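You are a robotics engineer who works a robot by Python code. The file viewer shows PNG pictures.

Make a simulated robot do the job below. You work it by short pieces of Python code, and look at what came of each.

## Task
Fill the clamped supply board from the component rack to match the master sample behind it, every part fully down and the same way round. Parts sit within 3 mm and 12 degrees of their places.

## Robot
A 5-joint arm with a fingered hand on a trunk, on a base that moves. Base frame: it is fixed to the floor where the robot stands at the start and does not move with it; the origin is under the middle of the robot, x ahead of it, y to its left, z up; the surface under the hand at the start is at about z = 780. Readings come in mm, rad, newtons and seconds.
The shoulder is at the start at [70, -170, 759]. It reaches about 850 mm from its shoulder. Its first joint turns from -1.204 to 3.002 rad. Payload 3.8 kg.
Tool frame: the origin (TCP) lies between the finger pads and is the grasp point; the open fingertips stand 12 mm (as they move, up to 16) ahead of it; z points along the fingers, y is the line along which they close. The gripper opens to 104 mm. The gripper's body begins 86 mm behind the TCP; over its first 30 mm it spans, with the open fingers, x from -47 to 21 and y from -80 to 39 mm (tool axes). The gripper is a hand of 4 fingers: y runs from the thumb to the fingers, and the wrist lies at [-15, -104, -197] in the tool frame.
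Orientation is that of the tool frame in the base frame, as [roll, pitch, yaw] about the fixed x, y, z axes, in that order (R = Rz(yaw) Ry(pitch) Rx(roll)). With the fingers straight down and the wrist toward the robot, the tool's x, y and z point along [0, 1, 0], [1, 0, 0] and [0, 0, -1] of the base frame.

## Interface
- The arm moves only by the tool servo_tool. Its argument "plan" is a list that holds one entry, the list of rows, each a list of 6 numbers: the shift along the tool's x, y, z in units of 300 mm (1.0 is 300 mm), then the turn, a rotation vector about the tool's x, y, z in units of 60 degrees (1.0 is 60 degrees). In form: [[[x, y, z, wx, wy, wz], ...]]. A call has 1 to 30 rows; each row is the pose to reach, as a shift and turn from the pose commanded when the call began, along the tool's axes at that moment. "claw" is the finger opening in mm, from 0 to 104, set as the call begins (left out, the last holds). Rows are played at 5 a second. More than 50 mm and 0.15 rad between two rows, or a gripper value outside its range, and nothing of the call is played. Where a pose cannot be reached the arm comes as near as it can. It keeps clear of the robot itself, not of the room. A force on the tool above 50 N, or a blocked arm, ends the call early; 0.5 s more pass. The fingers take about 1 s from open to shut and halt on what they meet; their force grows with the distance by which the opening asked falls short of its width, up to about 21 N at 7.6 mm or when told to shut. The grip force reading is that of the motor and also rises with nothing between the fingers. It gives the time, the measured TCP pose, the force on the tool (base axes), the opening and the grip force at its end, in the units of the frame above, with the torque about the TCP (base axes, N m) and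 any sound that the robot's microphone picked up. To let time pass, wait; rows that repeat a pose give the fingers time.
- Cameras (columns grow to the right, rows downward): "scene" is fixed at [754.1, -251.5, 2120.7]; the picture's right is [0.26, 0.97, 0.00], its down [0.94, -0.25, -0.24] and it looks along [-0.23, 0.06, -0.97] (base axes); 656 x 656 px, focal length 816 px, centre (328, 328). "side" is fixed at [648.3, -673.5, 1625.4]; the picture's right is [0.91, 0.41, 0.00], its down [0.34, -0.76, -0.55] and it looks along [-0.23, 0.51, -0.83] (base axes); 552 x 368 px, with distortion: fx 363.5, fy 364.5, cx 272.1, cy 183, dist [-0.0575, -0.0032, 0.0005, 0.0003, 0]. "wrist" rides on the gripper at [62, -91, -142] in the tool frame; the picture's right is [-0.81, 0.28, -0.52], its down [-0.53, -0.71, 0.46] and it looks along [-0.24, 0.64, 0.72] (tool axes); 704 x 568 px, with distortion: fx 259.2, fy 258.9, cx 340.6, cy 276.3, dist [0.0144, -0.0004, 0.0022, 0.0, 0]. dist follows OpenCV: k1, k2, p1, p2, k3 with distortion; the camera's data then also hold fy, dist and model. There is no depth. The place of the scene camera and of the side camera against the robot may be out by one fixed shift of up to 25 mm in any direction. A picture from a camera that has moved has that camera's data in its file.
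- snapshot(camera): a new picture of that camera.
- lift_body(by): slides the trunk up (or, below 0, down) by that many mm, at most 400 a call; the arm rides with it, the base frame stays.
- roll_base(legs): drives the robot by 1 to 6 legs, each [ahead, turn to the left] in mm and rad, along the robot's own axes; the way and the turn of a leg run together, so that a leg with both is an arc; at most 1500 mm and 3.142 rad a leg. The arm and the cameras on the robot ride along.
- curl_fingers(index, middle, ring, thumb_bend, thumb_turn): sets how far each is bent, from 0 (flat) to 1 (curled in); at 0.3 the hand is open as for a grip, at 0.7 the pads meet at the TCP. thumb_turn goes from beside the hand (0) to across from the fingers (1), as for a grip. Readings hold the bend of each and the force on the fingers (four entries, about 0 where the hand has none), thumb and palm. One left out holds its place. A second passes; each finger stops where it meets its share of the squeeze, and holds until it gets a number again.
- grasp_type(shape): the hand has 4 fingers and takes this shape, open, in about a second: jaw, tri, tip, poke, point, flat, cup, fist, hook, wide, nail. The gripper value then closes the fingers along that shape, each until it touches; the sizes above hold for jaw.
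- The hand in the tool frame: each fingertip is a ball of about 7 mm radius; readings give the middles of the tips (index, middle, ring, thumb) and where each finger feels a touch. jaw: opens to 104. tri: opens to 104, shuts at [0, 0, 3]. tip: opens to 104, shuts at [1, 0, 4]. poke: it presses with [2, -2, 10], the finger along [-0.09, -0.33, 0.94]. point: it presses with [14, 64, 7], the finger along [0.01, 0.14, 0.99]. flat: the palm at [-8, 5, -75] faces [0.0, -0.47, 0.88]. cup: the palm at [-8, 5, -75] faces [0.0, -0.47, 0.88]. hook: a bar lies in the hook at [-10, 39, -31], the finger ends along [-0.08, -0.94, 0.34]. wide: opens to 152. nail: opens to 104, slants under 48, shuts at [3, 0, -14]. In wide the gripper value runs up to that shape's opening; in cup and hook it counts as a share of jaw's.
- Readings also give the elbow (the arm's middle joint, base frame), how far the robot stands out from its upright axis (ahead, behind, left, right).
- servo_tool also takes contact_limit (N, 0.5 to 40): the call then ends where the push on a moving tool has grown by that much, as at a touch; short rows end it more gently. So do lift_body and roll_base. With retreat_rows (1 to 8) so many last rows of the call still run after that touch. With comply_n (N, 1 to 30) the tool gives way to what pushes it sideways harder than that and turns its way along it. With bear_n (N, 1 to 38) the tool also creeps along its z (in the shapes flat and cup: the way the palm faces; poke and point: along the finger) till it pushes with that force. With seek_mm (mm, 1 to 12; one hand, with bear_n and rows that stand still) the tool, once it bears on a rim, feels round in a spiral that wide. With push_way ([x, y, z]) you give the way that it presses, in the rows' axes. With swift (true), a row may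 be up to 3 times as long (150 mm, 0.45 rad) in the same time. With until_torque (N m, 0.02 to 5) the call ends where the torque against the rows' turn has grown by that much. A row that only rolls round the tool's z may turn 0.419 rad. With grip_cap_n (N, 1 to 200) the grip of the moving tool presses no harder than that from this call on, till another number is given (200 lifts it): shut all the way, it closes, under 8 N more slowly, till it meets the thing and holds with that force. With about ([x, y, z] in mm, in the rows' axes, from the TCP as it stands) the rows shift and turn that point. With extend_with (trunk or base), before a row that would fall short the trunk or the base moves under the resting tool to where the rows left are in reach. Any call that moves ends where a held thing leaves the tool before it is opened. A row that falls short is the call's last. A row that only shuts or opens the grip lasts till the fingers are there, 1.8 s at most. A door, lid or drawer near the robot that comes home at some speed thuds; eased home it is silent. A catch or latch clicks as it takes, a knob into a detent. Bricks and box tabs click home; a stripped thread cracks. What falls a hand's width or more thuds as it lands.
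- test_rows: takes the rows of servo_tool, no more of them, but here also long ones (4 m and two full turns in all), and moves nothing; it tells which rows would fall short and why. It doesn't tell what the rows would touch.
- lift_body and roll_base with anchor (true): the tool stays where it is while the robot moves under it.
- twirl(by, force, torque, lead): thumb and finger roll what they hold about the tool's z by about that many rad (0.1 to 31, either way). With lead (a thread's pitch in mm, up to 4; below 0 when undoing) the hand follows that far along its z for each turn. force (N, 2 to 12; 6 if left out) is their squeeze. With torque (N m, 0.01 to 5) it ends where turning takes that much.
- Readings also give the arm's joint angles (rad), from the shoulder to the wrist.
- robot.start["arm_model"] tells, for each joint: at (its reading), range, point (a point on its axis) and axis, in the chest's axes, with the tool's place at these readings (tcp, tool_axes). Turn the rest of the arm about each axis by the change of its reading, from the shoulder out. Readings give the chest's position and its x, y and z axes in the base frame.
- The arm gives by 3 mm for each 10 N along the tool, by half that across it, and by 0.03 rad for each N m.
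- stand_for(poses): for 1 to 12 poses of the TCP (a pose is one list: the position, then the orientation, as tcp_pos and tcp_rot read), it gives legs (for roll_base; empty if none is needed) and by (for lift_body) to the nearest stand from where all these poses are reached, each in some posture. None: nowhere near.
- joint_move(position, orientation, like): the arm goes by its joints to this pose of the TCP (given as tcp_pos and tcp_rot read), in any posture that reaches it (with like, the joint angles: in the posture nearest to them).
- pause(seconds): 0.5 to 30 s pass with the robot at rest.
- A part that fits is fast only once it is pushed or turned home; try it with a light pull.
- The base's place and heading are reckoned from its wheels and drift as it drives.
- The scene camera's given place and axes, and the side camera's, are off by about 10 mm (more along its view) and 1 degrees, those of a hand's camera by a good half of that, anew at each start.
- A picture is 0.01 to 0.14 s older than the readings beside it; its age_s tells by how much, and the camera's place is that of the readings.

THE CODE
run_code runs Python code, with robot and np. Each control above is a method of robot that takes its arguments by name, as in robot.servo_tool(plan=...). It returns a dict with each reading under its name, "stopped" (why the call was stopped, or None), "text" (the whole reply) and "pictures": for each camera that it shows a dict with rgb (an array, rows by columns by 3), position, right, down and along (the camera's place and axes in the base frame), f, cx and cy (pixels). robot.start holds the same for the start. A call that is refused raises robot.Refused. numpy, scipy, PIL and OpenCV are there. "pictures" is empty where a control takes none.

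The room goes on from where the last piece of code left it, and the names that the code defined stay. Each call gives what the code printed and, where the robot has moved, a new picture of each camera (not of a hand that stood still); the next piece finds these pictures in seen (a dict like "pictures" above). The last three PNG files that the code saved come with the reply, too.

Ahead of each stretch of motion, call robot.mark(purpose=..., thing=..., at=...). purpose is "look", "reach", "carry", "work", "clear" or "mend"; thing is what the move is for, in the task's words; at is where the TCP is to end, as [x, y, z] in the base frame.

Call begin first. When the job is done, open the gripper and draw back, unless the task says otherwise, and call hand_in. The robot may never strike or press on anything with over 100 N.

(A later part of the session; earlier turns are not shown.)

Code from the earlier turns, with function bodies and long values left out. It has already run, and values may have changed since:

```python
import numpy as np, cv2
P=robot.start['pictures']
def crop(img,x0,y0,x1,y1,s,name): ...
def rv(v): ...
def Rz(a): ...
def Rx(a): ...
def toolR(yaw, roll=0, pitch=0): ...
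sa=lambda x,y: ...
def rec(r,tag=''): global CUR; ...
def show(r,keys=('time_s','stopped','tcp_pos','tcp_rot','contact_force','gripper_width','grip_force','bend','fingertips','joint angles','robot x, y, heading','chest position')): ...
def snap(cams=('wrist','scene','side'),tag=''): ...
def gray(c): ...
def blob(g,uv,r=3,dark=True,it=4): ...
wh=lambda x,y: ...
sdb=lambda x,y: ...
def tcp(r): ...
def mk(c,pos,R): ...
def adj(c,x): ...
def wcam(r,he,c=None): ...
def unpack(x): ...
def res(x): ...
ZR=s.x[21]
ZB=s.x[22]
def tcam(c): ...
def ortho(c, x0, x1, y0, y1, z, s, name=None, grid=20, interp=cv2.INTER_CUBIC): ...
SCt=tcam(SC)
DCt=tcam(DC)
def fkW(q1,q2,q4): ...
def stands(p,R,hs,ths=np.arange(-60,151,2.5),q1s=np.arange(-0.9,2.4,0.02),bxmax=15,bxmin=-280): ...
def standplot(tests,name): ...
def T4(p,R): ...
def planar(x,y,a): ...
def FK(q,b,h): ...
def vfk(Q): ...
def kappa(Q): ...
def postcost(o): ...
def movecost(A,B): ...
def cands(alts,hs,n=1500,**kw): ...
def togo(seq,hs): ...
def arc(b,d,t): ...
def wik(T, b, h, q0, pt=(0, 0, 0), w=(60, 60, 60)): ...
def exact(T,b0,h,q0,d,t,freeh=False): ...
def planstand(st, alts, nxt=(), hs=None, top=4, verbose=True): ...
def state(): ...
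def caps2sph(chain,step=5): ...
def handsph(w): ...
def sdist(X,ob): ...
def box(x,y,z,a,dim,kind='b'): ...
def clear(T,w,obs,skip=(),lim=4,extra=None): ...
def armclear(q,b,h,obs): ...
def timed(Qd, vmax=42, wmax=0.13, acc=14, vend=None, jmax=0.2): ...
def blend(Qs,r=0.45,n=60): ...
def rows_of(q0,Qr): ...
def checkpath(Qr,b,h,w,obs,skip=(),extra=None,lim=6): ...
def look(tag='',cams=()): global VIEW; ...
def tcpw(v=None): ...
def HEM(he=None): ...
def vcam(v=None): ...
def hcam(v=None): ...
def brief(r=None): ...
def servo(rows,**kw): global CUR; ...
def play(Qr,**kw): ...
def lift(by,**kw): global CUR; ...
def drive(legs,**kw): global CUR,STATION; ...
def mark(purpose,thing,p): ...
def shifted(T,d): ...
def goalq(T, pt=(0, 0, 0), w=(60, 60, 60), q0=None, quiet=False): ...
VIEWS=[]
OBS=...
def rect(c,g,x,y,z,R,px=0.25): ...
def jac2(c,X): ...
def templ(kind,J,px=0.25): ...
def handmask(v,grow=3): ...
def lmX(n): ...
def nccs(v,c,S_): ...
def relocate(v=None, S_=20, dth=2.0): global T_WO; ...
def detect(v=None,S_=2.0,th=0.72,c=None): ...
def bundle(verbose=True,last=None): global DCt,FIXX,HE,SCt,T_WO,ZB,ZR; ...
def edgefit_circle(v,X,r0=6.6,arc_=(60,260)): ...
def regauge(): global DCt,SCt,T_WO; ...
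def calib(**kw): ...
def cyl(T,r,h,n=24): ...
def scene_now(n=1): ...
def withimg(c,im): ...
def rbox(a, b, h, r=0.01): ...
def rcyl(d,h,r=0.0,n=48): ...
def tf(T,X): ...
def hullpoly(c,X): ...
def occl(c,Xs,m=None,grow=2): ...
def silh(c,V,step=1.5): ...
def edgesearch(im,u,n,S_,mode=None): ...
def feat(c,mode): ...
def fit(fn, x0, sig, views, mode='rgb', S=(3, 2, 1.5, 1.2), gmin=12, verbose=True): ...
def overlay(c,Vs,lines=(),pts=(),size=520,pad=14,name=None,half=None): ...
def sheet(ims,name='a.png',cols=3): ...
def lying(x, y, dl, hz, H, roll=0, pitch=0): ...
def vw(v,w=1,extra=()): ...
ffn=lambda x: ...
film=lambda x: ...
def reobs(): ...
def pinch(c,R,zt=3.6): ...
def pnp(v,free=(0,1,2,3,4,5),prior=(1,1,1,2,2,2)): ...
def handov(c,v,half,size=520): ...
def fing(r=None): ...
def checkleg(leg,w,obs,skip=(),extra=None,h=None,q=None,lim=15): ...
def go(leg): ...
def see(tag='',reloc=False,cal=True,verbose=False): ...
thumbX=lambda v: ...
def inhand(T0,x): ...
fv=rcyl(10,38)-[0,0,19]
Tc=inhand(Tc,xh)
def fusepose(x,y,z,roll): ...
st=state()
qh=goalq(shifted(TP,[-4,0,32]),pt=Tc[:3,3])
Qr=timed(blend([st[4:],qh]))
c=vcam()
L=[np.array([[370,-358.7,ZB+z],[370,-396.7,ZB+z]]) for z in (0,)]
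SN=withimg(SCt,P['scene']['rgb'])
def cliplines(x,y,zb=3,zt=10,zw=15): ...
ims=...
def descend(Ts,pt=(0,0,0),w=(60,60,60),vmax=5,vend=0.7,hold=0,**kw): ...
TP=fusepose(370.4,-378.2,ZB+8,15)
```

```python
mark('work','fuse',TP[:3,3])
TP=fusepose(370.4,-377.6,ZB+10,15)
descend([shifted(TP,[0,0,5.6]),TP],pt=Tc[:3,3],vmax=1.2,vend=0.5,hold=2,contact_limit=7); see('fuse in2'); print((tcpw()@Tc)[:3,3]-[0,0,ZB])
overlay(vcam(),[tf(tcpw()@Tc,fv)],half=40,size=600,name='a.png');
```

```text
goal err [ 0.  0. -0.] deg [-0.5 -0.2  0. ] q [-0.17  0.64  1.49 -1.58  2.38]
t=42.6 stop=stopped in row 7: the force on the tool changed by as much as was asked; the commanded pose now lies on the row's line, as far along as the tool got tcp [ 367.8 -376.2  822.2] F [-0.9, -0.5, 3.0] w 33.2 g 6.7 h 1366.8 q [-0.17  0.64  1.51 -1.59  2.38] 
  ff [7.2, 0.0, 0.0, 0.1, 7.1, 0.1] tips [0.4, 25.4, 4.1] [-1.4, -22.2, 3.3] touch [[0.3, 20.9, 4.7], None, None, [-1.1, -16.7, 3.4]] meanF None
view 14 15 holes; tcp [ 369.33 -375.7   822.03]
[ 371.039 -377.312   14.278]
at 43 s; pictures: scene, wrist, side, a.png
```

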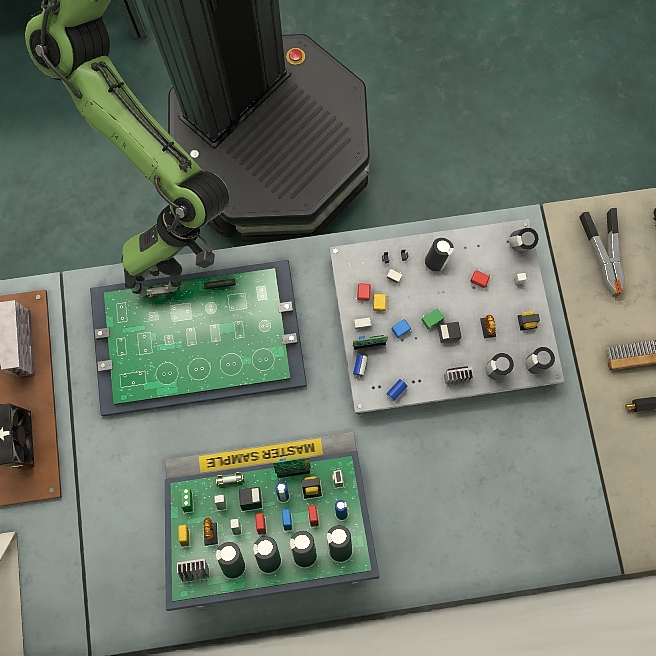

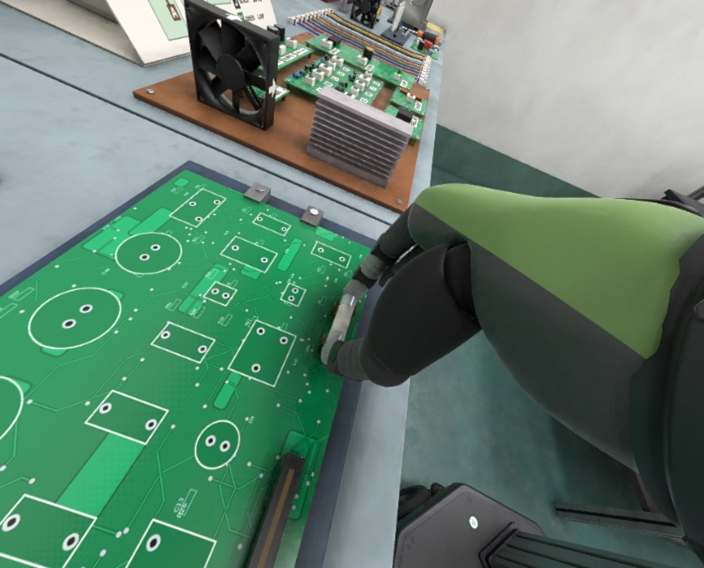

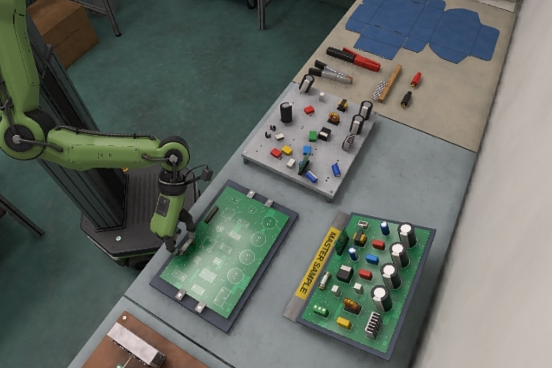

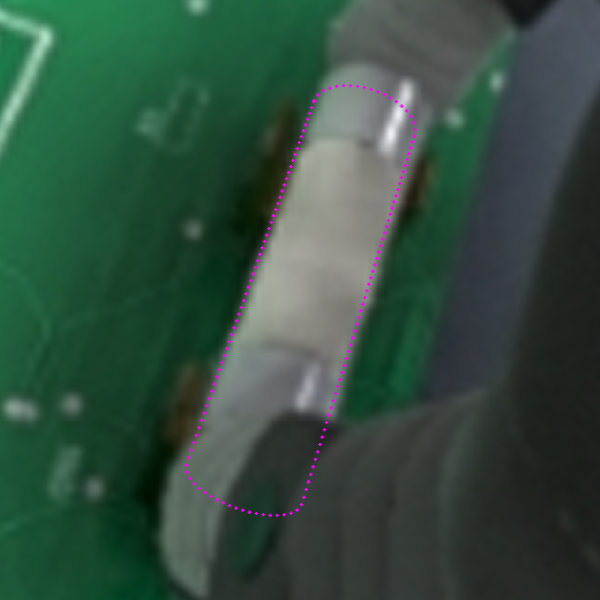

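```python
def rel_rows(Ts,pt=(0,0,0),w=(60,60,60),pre=0,post=0,**kw):
    st=state(); qs=[st[4:]]
    for T in Ts: qs.append(goalq(T,pt=pt,w=w,q0=qs[-1],quiet=True))
    Qr=timed(blend(qs),**kw); return np.r_[np.repeat(st[None,4:],pre,0),Qr,np.repeat(Qr[-1:],post,0)]
R=toolR(-90,12); TU=T4(np.array([370.4,-378.2,ZB+20.3+9+4])-3.6*R[:,2],R)
play(rel_rows([shifted(tcpw(),[0,0,6]),TU],pre=3,vmax=8,acc=5),claw=46); fing(); see('fuse released')
fw=lambda x:[tf(T4([x[0],x[1],ZB+x[2]],Rz(np.radians(x[3]))@Rx(np.radians(90+x[4]))),fv)]
SN=withimg(SCt,scene_now(2))
xs=fit(fw,[370.4,-378.2,15.3,0,0],[.5,1,2,2,2],[vw(VIEW)],S=(2,1.5,1.2))
overlay(vcam(),fw(xs),half=40,size=600,name='a.png');
```

```text
t=45.2 stop=None tcp [ 368.5 -378.2  835.2] F [0.3, 0.8, -0.3] w 46.1 g 0.0 h 1366.8 q [-0.15  0.65  1.53 -1.67  2.33] 
  ff [0.1, 0.0, 0.0, 0.1, 0.0, 0.0] tips [0.3, 30.0, 4.1] [0.2, -31.2, 3.1] touch None meanF None
view 15 15 holes; tcp [ 370.26 -377.42  835.9 ]
fit [ 371.42 -376.68   19.25   -1.06   -0.21] +- [0.16 0.77 0.99 0.32 1.82] n 72 med 0.08
at 45 s; pictures: scene, wrist, side, a.png
```

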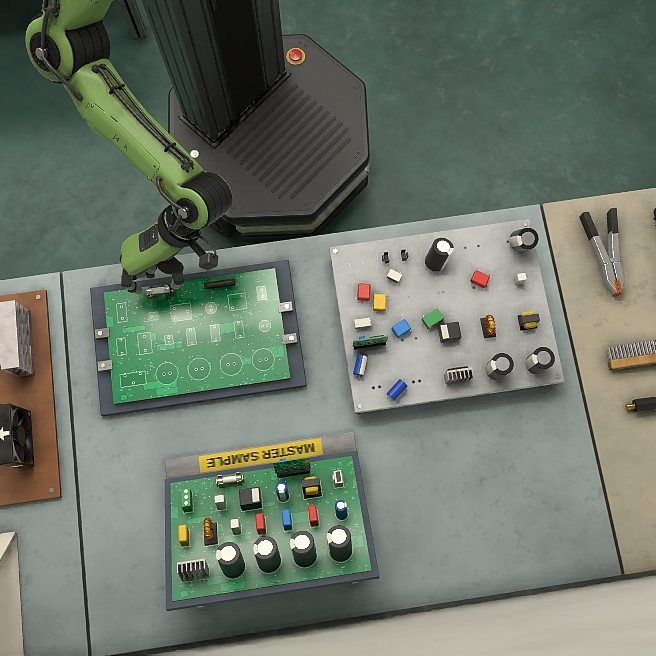

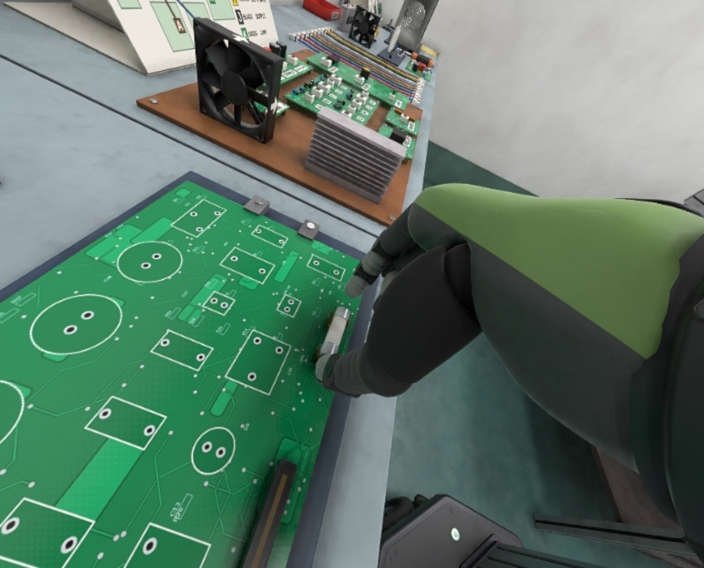

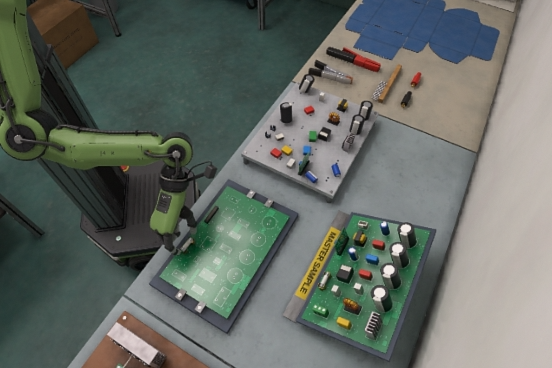

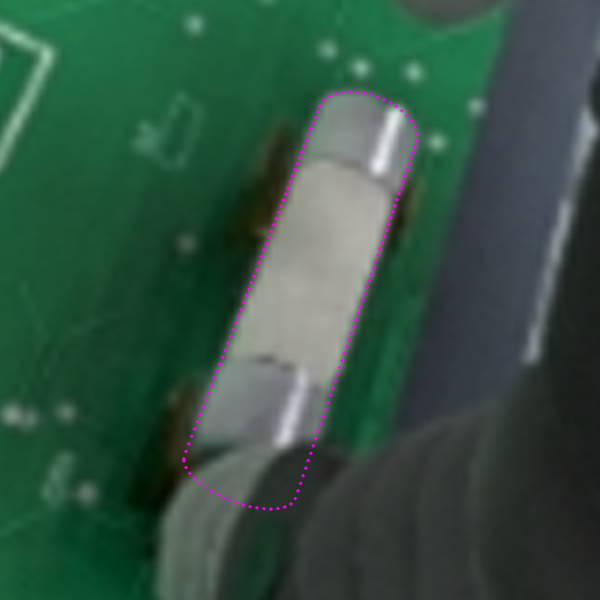

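```python
fw2=lambda x:[tf(T4([x[0],x[1],ZB+x[2]],Rz(np.radians(x[3]))@Rx(np.radians(90+x[4]))),rcyl(x[5],38)-[0,0,19])]
xs=fit(fw2,[370.4,-378.2,15.5,0,0,10.3],[1,2,0,2,0,1],[vw(VIEW)],S=(2,1.5,1.2))
DN=withimg(DCt,robot.snapshot(camera='side')['pictures']['side']['rgb'])
sheet([ortho(SN,345,397,-404,-352,ZB+17,12,None,grid=5),overlay(SN,fw2(xs),half=20,size=624),overlay(DN,fw2(xs),half=16,size=624)])
```

```text
fit [ 370.79 -379.34   15.5    -1.08    0.     10.29] +- [0.03 0.12 0.   0.19 0.   0.06] n 71 med 0.07
at 45 s; pictures: a.png
```

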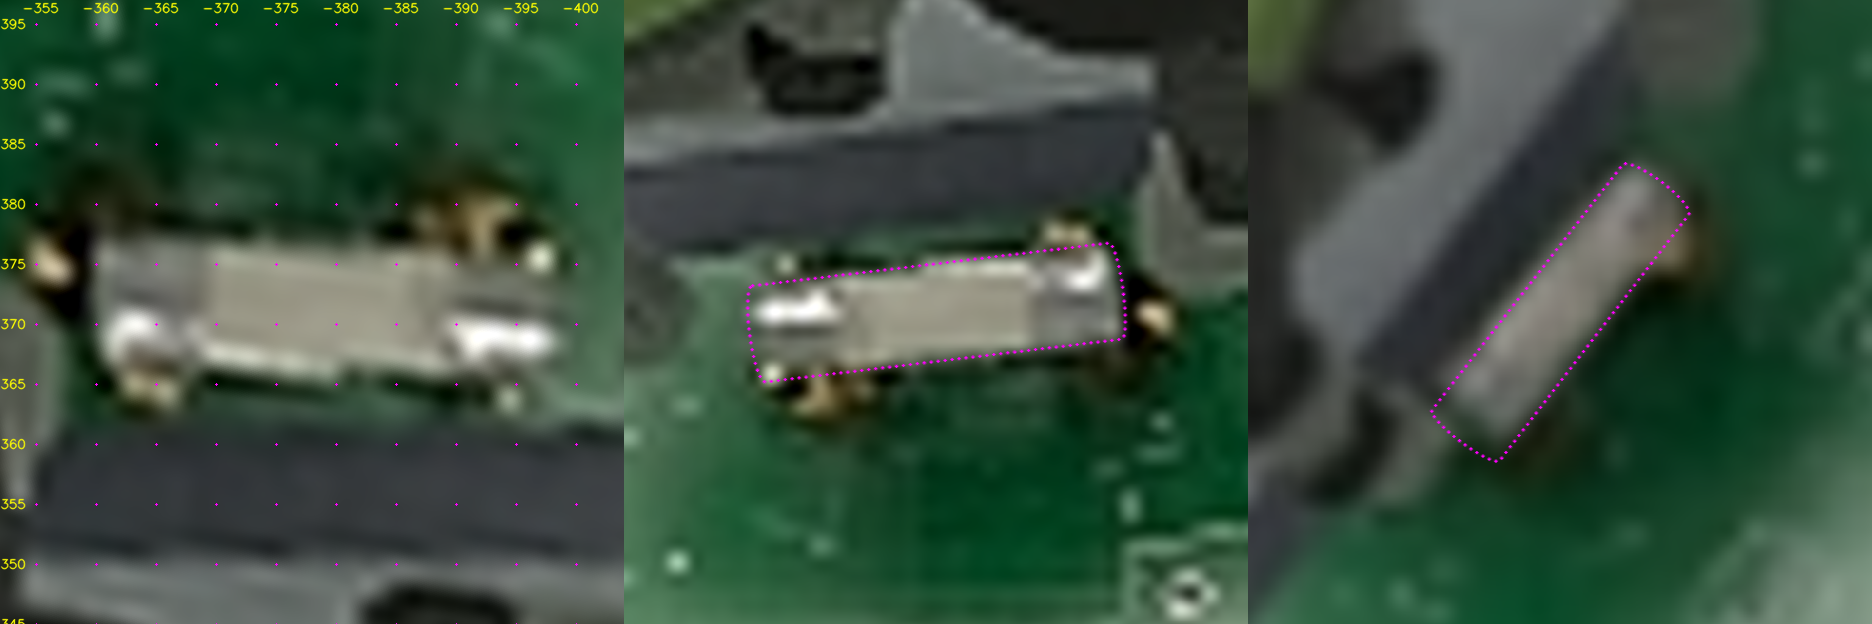

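```python
R=toolR(-90,12); tipT=lambda x,y,z:T4(np.array([x,y,z])-R@[0.3,0,3.8],R)
Qr=rel_rows([tipT(370.7,-378.6,ZB+30.5)],pre=2,post=2,vmax=2); play(Qr,claw=0,grip_cap_n=12); fing(); look('closed')
descend([tipT(370.7,-378.4,ZB+27),tipT(370.6,-377.8,ZB+14)],vmax=1.6,vend=1.0,hold=1,contact_limit=22); print([ (k,CUR[k]) for k in CUR if 'sound' in k or 'heard' in k]); see('fuse pressed')
print(tf(tcpw(),CUR['fingertips'])[[0,3]]-[0,0,ZB]); crop(VIEW['c']['rgb'],290,270,390,390,5,'a.png')
```

```text
t=49.0 stop=None tcp [ 368.5 -380.7  835. ] F [0.1, 0.6, -0.6] w 0.0 g 12.2 h 1366.8 q [-0.15  0.66  1.52 -1.67  2.32] 
  ff [0.0, 0.0, 0.1, 0.1, 0.0, 0.0] tips [1.6, 2.9, 4.8] [-1.0, -6.3, 3.2] touch None meanF [0.23, -0.1, -0.08]
pose still settling [ 2.419  2.564 -0.715]
goal err [ 0.  0. -0.] deg [-1.2 -0.5  0.1] q [-0.15  0.64  1.47 -1.61  2.32]
t=52.8 stop=None tcp [ 366.9 -377.8  824.5] F [0.2, 0.0, 18.8] w 0.0 g 12.0 h 1365.8 q [-0.15  0.64  1.49 -1.62  2.33] 
  ff [26.8, 0.0, 0.0, 0.0, 0.1, 0.1] tips [3.2, -6.0, 1.0] [-7.0, -3.5, 1.6] touch [[-0.4, -3.5, 4.8], None, None, None] meanF None
[]
view 17 15 holes; tcp [ 367.87 -376.66  825.72]
[[ 371.191 -370.65    24.81 ]
 [ 361.405 -373.244   21.956]]
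at 54 s; pictures: scene, wrist, side, a.png
```

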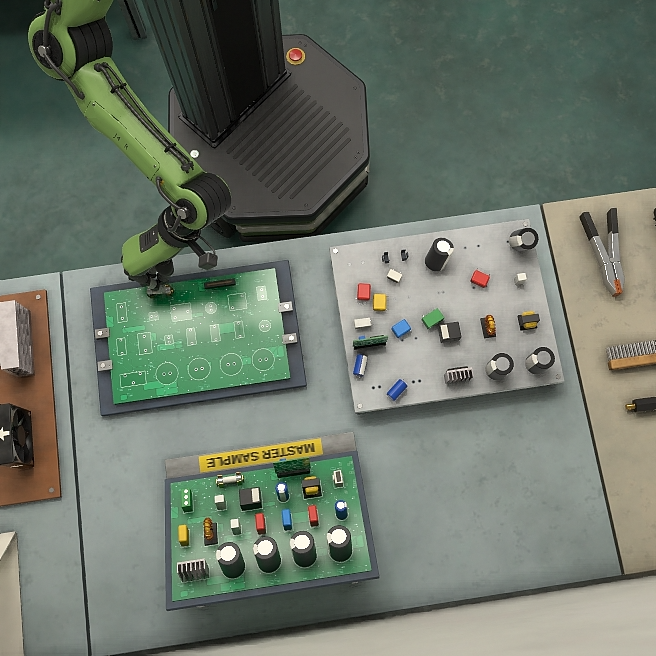

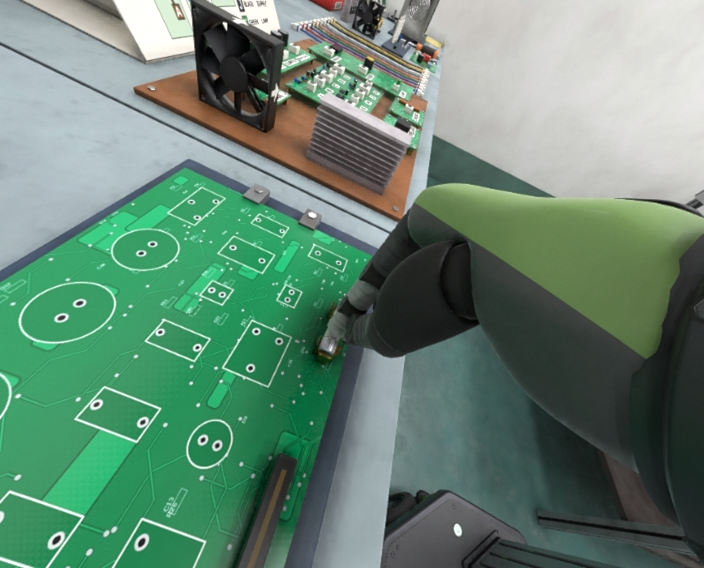

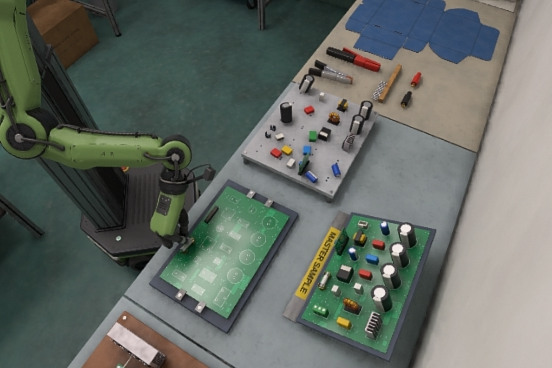

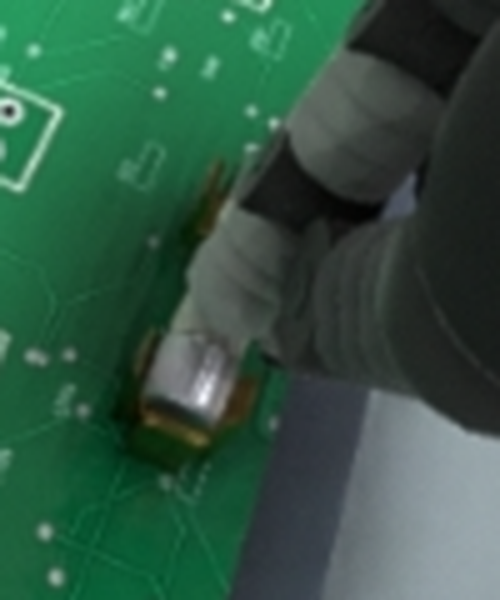

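```python
print(CUR['text'][:1200])
rows=np.zeros((4,6)); up=tcpw()[:3,:3].T@[0,0,1.]; rows[:,:3]=np.outer([6,14,21,24],up)/300
mark('mend','fuse',tcpw()[:3,3]+[0,0,16]); servo(rows); fing(); see('fuse after press')
SN=withimg(SCt,scene_now(2)); DN=withimg(DCt,robot.snapshot(camera='side')['pictures']['side']['rgb'])
sheet([overlay(vcam(),fw2(xs),half=36),overlay(SN,fw2(xs),half=20),overlay(DN,fw2(xs),half=16)])
```

```text
time_s: 52.8
tcp_pos: [318.2, -431.0, 824.5]
tcp_rot: [3.12, -0.228, -0.126]
contact_force: [0.2, 0.0, 18.8]
ft_torque: [0.12, -0.08, -0.02]
gripper_width: 0.0
grip_force: 12.0
shape: tip
bend: [0.73, 0.93, 0.95, 0.7, 1.0]
finger forces: [26.8, 0.0, 0.0, 0.0, 0.1, 0.1]
fingertips: [[3.2, -6.0, 1.0], [-8.9, -2.6, -46.8], [-25.3, -7.5, -55.1], [-7.0, -3.5, 1.6]]
touch: [[-0.4, -3.5, 4.8], -, -, -]
joint angles: [-0.15, 0.642, 0.0, 1.494, 0.0, -1.623, 2.33]
elbow: [27.8, -428.5, 1095.0]
joints allow a turn about the tool's z of: [0.0, 0.0]
trunk travel left (down, up): [-819.0, 121.0]
robot x, y, heading: [-215.2, -144.3, 0.544]
stands out: [414.0, 272.0, 309.0, 553.0]
chest position: [-217.7, -139.8, 1365.8]
chest axes: [[0.8548, 0.519, 0.0014], [-0.519, 0.8548, -0.002], [-0.0022, 0.001, 1.0]]
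t=55.2 stop=None tcp [ 366.5 -377.4  825.3] F [-2.6, 1.2, 6.2] w 0.0 g 12.0 h 1366.5 q [-0.15  0.64  1.5  -1.63  2.33] 
  ff [12.3, 0.0, 0.1, 0.0, 0.0, 0.1] tips [3.7, -7.7, 0.6] [-7.6, 1.2, 1.6] touch [[0.1, -3.4, 1.2], None, None, None] meanF None
view 18 15 holes; tcp [ 367.38 -376.81  825.78]
at 55 s; pictures: scene, wrist, side, a.png
```

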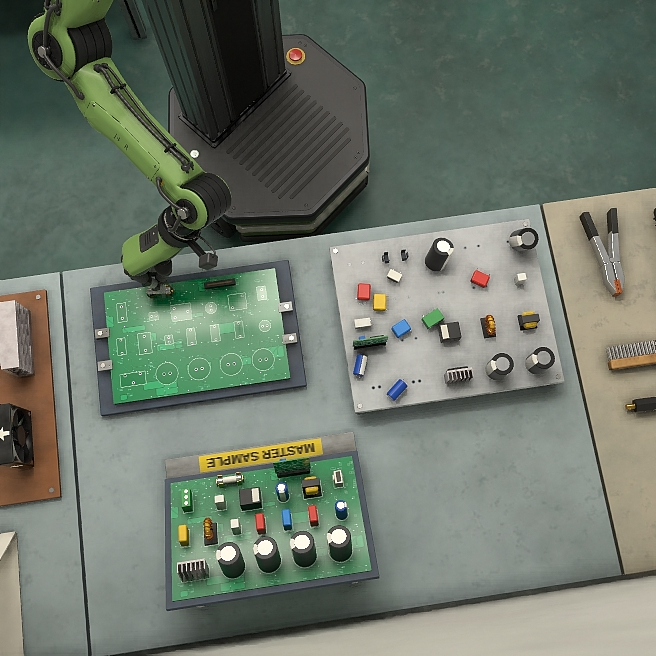

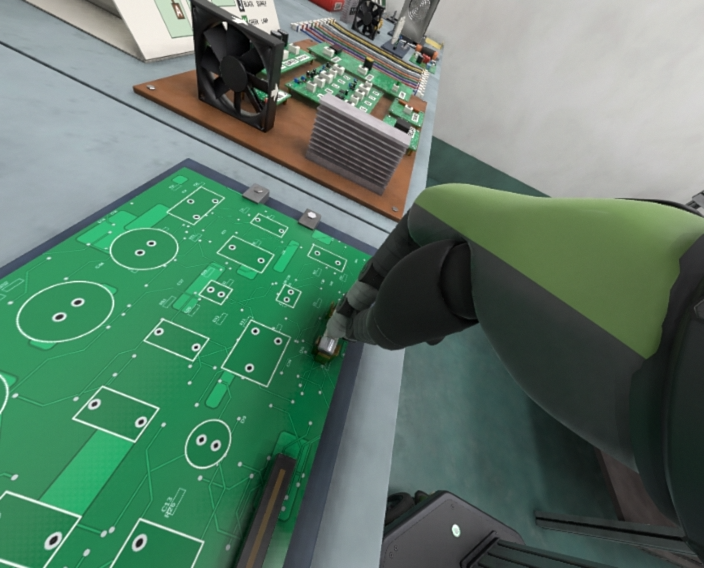

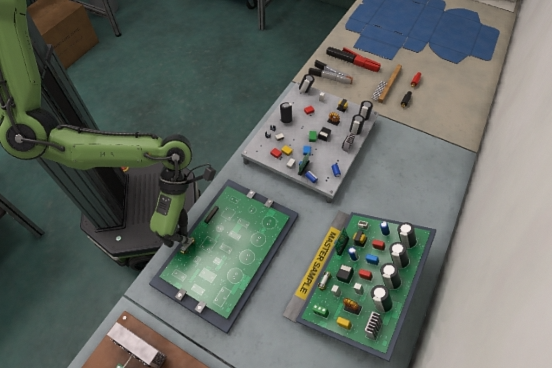

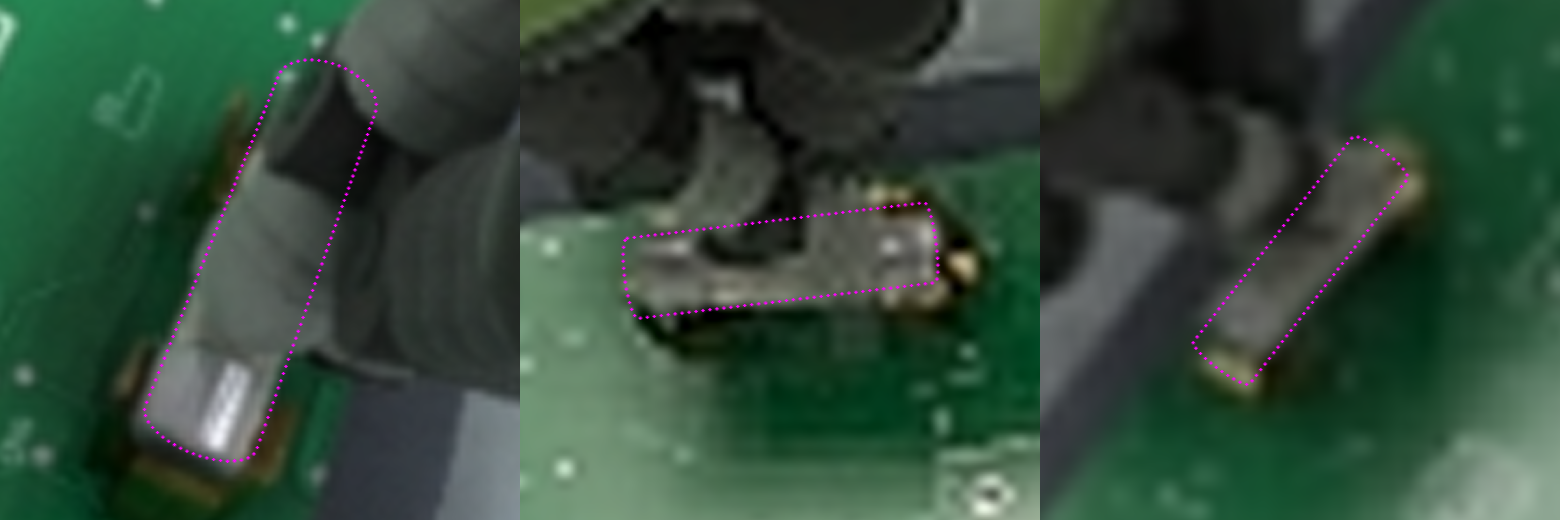

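```python
print(CUR['text'][:300], [k for k in CUR if k not in robot.start])
play(rel_rows([shifted(tcpw(),[0,0,20])],vmax=10,acc=6)); fing(); see('fuse after press')
SN=withimg(SCt,scene_now(2)); DN=withimg(DCt,robot.snapshot(camera='side')['pictures']['side']['rgb'])
sheet([overlay(vcam(),fw2(xs),half=36),overlay(SN,fw2(xs),half=20),overlay(DN,fw2(xs),half=16)])
```

```text
time_s: 55.2
tcp_pos: [317.8, -430.5, 825.3]
tcp_rot: [3.116, -0.223, -0.128]
contact_force: [-2.6, 1.2, 6.2]
ft_torque: [0.02, -0.02, 0.0]
gripper_width: 0.0
grip_force: 12.0
shape: tip
bend: [0.73, 0.96, 0.98, 0.7, 1.0]
finger forces: [12.3, 0.0, 0.1, 0.0, 0.0, 0.1]
fingertips: [[3.7, -7.7, 0.6],  ['touch', 'out of reach, approached as far as the arm can', "joints allow a turn about the tool's z of"]
t=57.2 stop=None tcp [ 367.2 -379.8  841.9] F [-0.3, 0.5, -0.1] w 0.0 g 12.3 h 1366.5 q [-0.16  0.66  1.56 -1.69  2.33] 
  ff [0.0, 0.0, 0.0, 0.0, 0.0, 0.0] tips [2.9, -5.3, 1.6] [-7.5, -2.3, 1.8] touch None meanF None
view 19 15 holes; tcp [ 368.16 -378.83  842.79]
at 61 s; pictures: scene, wrist, side, a.png
```

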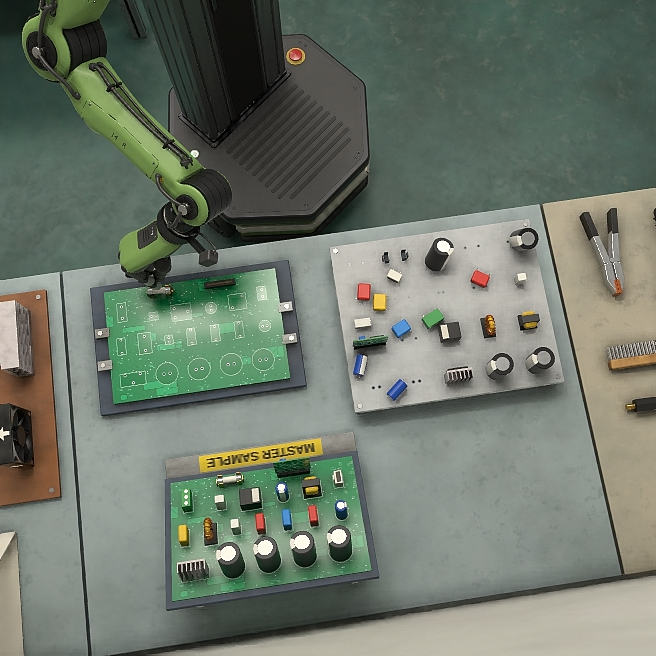

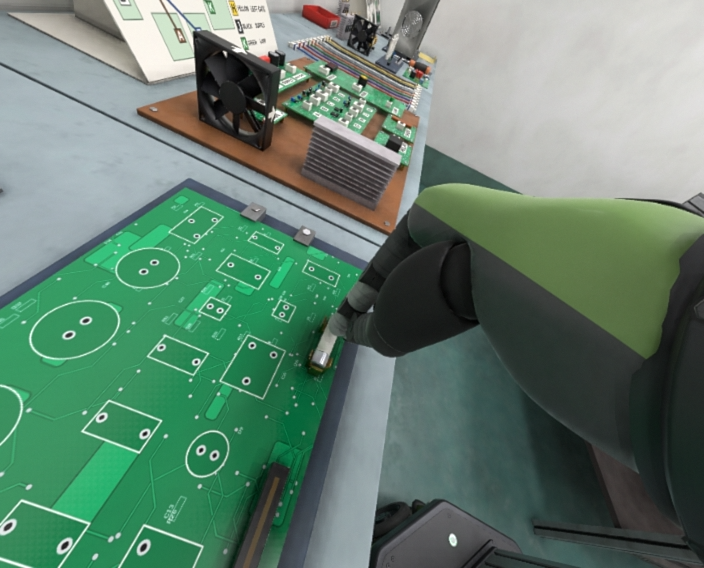

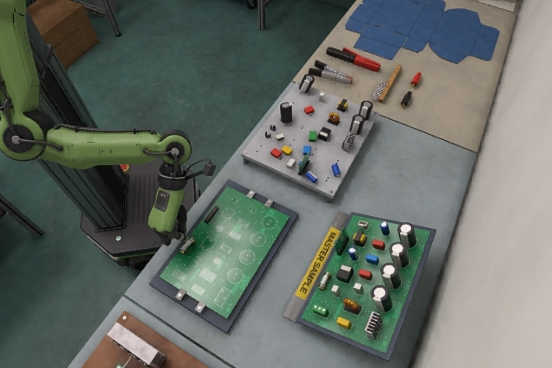

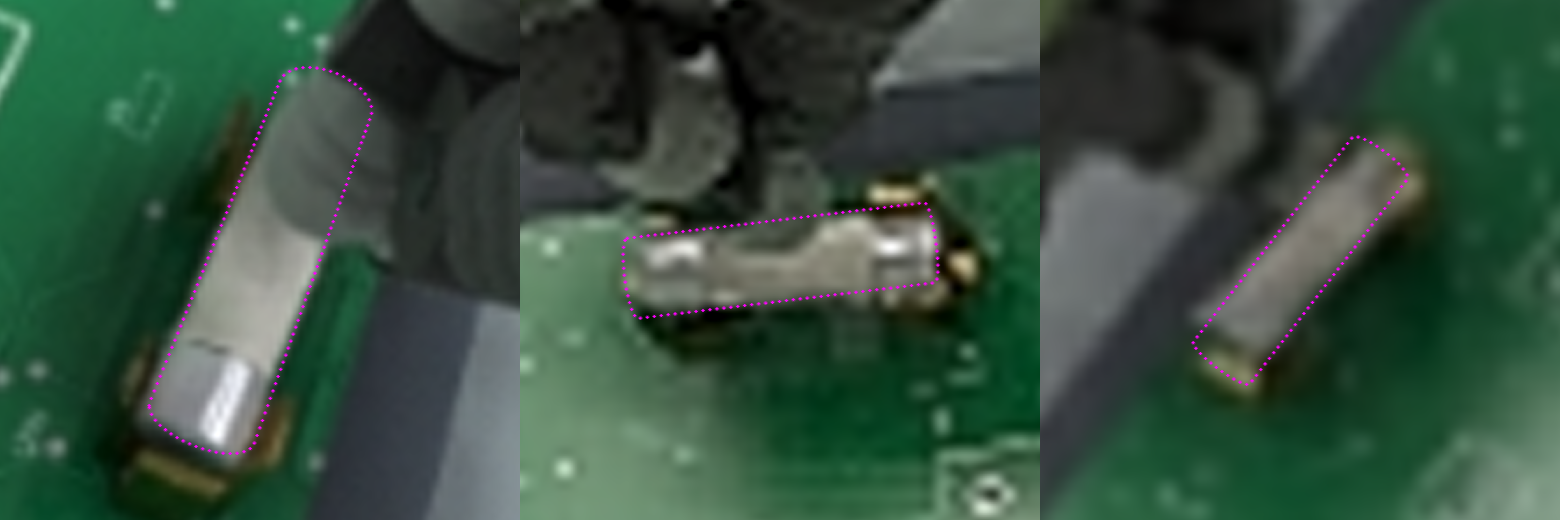

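```python
lib=open('lib2.py').read().replace("r.get('sound',''))","[(k,r[k]) for k in r if k not in robot.start and k not in('touch','mean force',\"joints allow a turn about the tool's z of\")])"); open('lib2.py','w').write(lib); exec(lib)
mark('work','fuse',[370.6,-378,ZB+25])
CUR=robot.grasp_type(shape='poke'); brief(); print(CUR['fingertips'],CUR['bend']); see('poke')
SN=withimg(SCt,scene_now(2)); DN=withimg(DCt,robot.snapshot(camera='side')['pictures']['side']['rgb'])
sheet([overlay(vcam(),fw2(xs),half=36),overlay(SN,fw2(xs),half=20),overlay(DN,fw2(xs),half=16)])
```

```text
t=63.4 stop=None tcp [ 367.3 -379.7  842. ] F [0.8, 0.4, 0.5] w 0.0 g 0.0 h 1366.5 q [-0.16  0.66  1.56 -1.69  2.33] []
[[2.3, 3.3, 4.2], [-9.0, -3.0, -45.2], [-25.4, -6.4, -53.0], [12.0, -0.3, -36.5]] [0.68, 0.91, 0.93, 1.0, 0.91]
view 20 15 holes; tcp [ 368.1  -378.85  842.8 ]
at 63 s; pictures: scene, wrist, side, a.png
```

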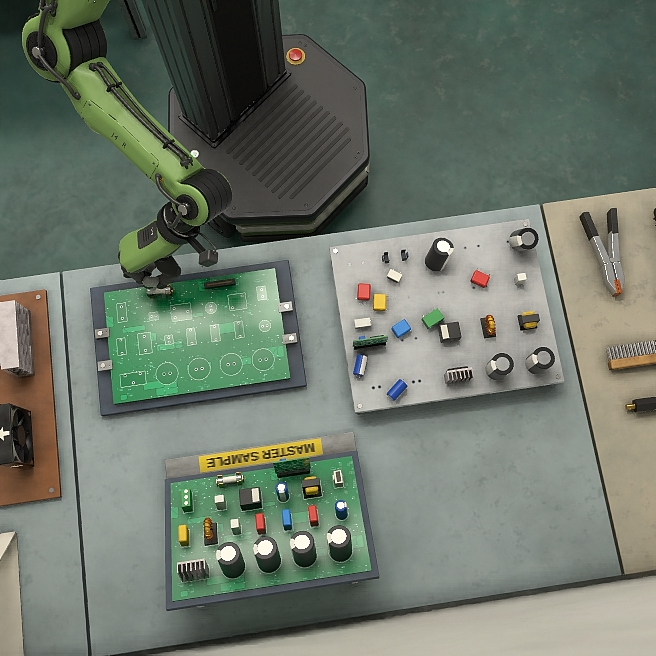

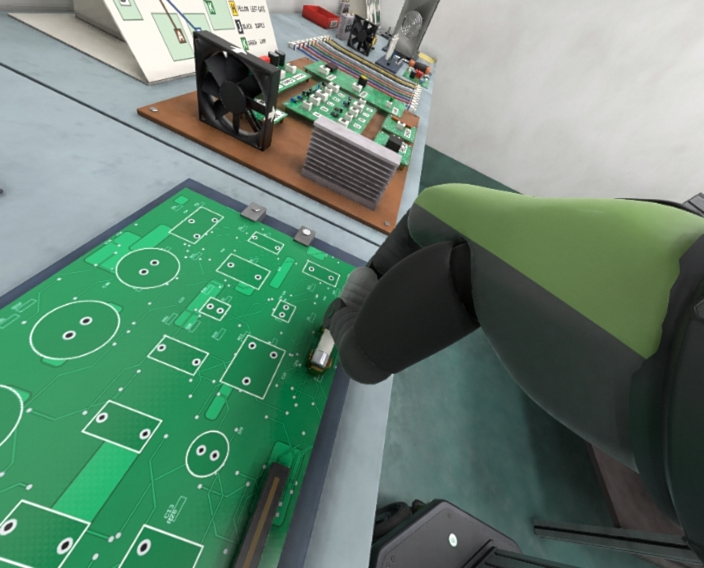

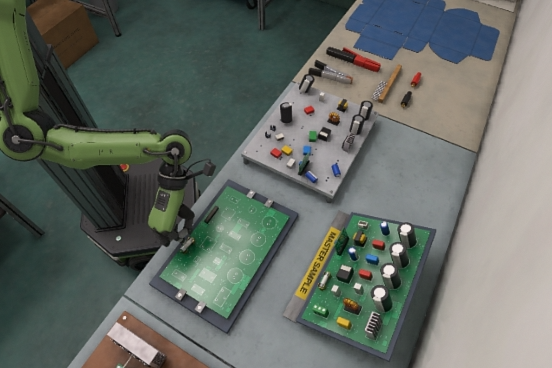

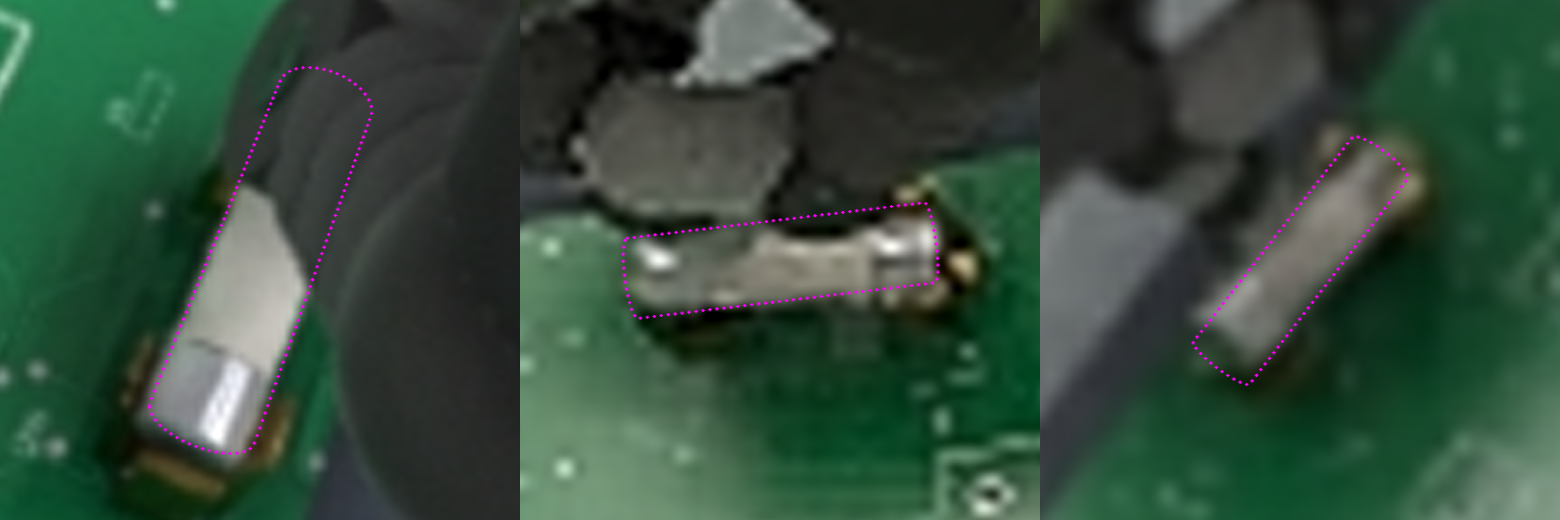

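```python
PK=np.array([2.3,3.3,4.2]); fd=np.array([-0.09,-0.33,0.94]); fd/=np.linalg.norm(fd)
def pokeR(R):
    a=R@fd; ax=np.cross(a,[0,0,-1.]); return rv(ax/np.linalg.norm(ax)*np.arcsin(np.linalg.norm(ax)))@R
R=pokeR(tcpw()[:3,:3]); st=state()
pkT=lambda x,y,z,R:T4(np.array([x,y,z])-R@PK,R)
q=goalq(pkT(370.7,-387,ZB+27,R),pt=PK,w=(60,60,6)); R=FK(q,st[:3],st[3])[:3,:3]; print((R@fd).round(2))
Qr=rel_rows([pkT(370.7,-387,ZB+36,R)],pt=PK,w=(60,60,6),vmax=25,wmax=.1); play(Qr)
see('poke hover',cal=True); print(tf(tcpw(),CUR['fingertips'][0])-[0,0,ZB])
descend([pkT(370.7,-387,ZB+30,R),pkT(370.7,-387,ZB+11,R)],pt=PK,w=(60,60,6),vmax=2,vend=1.0,hold=1,contact_limit=28); see('pressed'); print(tf(tcpw(),CUR['fingertips'][0])-[0,0,ZB])
```

```text
goal err [-0. -0.  0.] deg [  6.8  -1.7 -47.3] q [ 0.49  0.56  0.58 -1.89  2.58]
[ 0.07  0.09 -0.99]
t=65.9 stop=None tcp [ 372.3 -382.1  839.7] F [-0.2, -0.1, 0.4] w 0.0 g 0.0 h 1366.5 q [ 0.41  0.57  0.75 -1.96  2.54] []
view 21 14 holes; tcp [ 371.9  -382.53  839.64]
[[ 372.008 -384.709   36.541]]
goal err [-0. -0.  0.] deg [ 1.1 -1.   0.1] q [ 0.52  0.55  0.49 -1.8   2.59]
t=69.6 stop=None tcp [ 375.7 -381.5  817.5] F [9.3, -0.7, 6.0] w 0.0 g 0.1 h 1366.9 q [ 0.53  0.56  0.49 -1.8   2.59] []
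  ff [10.4, 0.0, 0.1, 0.0, 0.1, 0.0] tips [3.6, -5.4, 0.4] [6.4, -4.0, -40.4] touch [[-1.2, 0.3, 2.9], None, None, None] meanF None
view 22 13 holes; tcp [ 376.75 -380.84  817.95]
[[ 383.061 -379.725   15.867]]
at 70 s; pictures: scene, wrist, side
```

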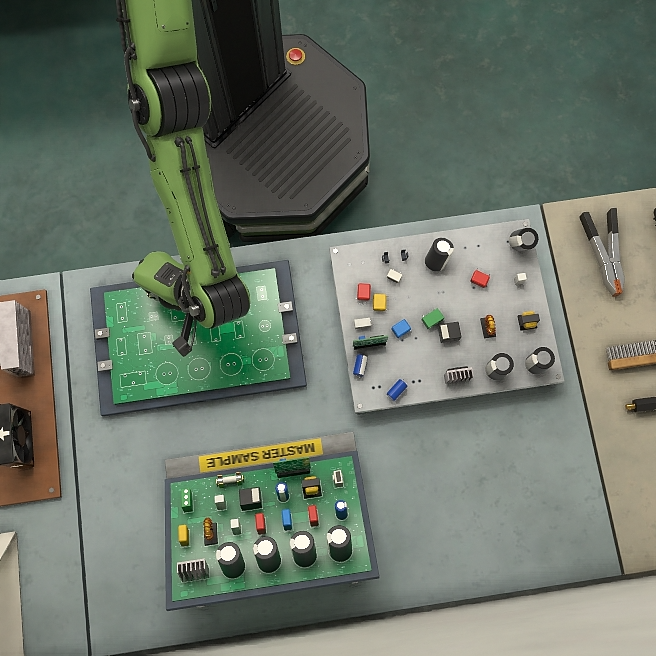

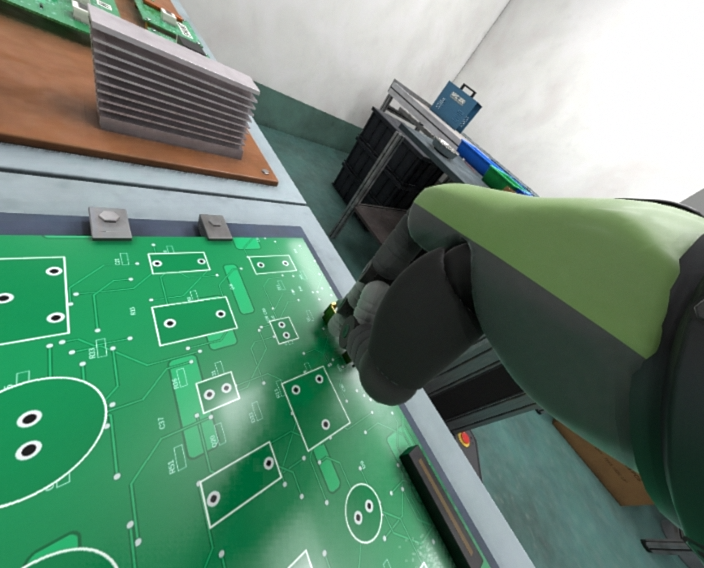

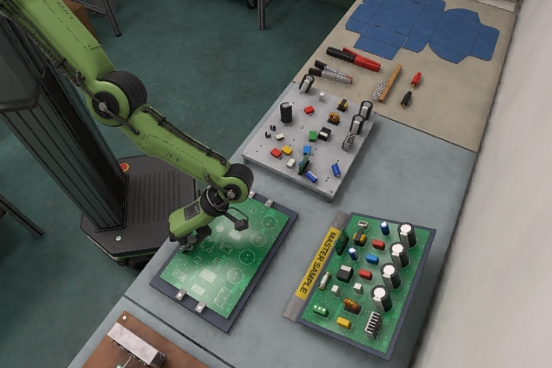

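```python
mark('mend','fuse',tcpw()[:3,3]+[0,0,25])
T=tcpw(); play(rel_rows([shifted(T,[6,0,8]),shifted(T,[4,0,34])],vmax=12,acc=6,w=(20,20,20))); fing(); see('fuse check')
SN=withimg(SCt,scene_now(2)); DN=withimg(DCt,robot.snapshot(camera='side')['pictures']['side']['rgb'])
sheet([overlay(vcam(),fw2(xs),half=36),overlay(SN,fw2(xs),half=20),overlay(DN,fw2(xs),half=16)])
```

```text
t=70.9 stop=None tcp [ 375.8 -381.5  848. ] F [-1.0, -0.5, 0.0] w 0.0 g 0.1 h 1366.7 q [ 0.47  0.57  0.67 -1.97  2.57] []
  ff [0.0, 0.0, 0.0, 0.0, 0.0, 0.1] tips [2.3, 2.3, 3.8] [6.4, -2.6, -40.9] touch None meanF None
view 23 14 holes; tcp [ 375.61 -381.76  848.1 ]
at 71 s; pictures: scene, wrist, side, a.png
```

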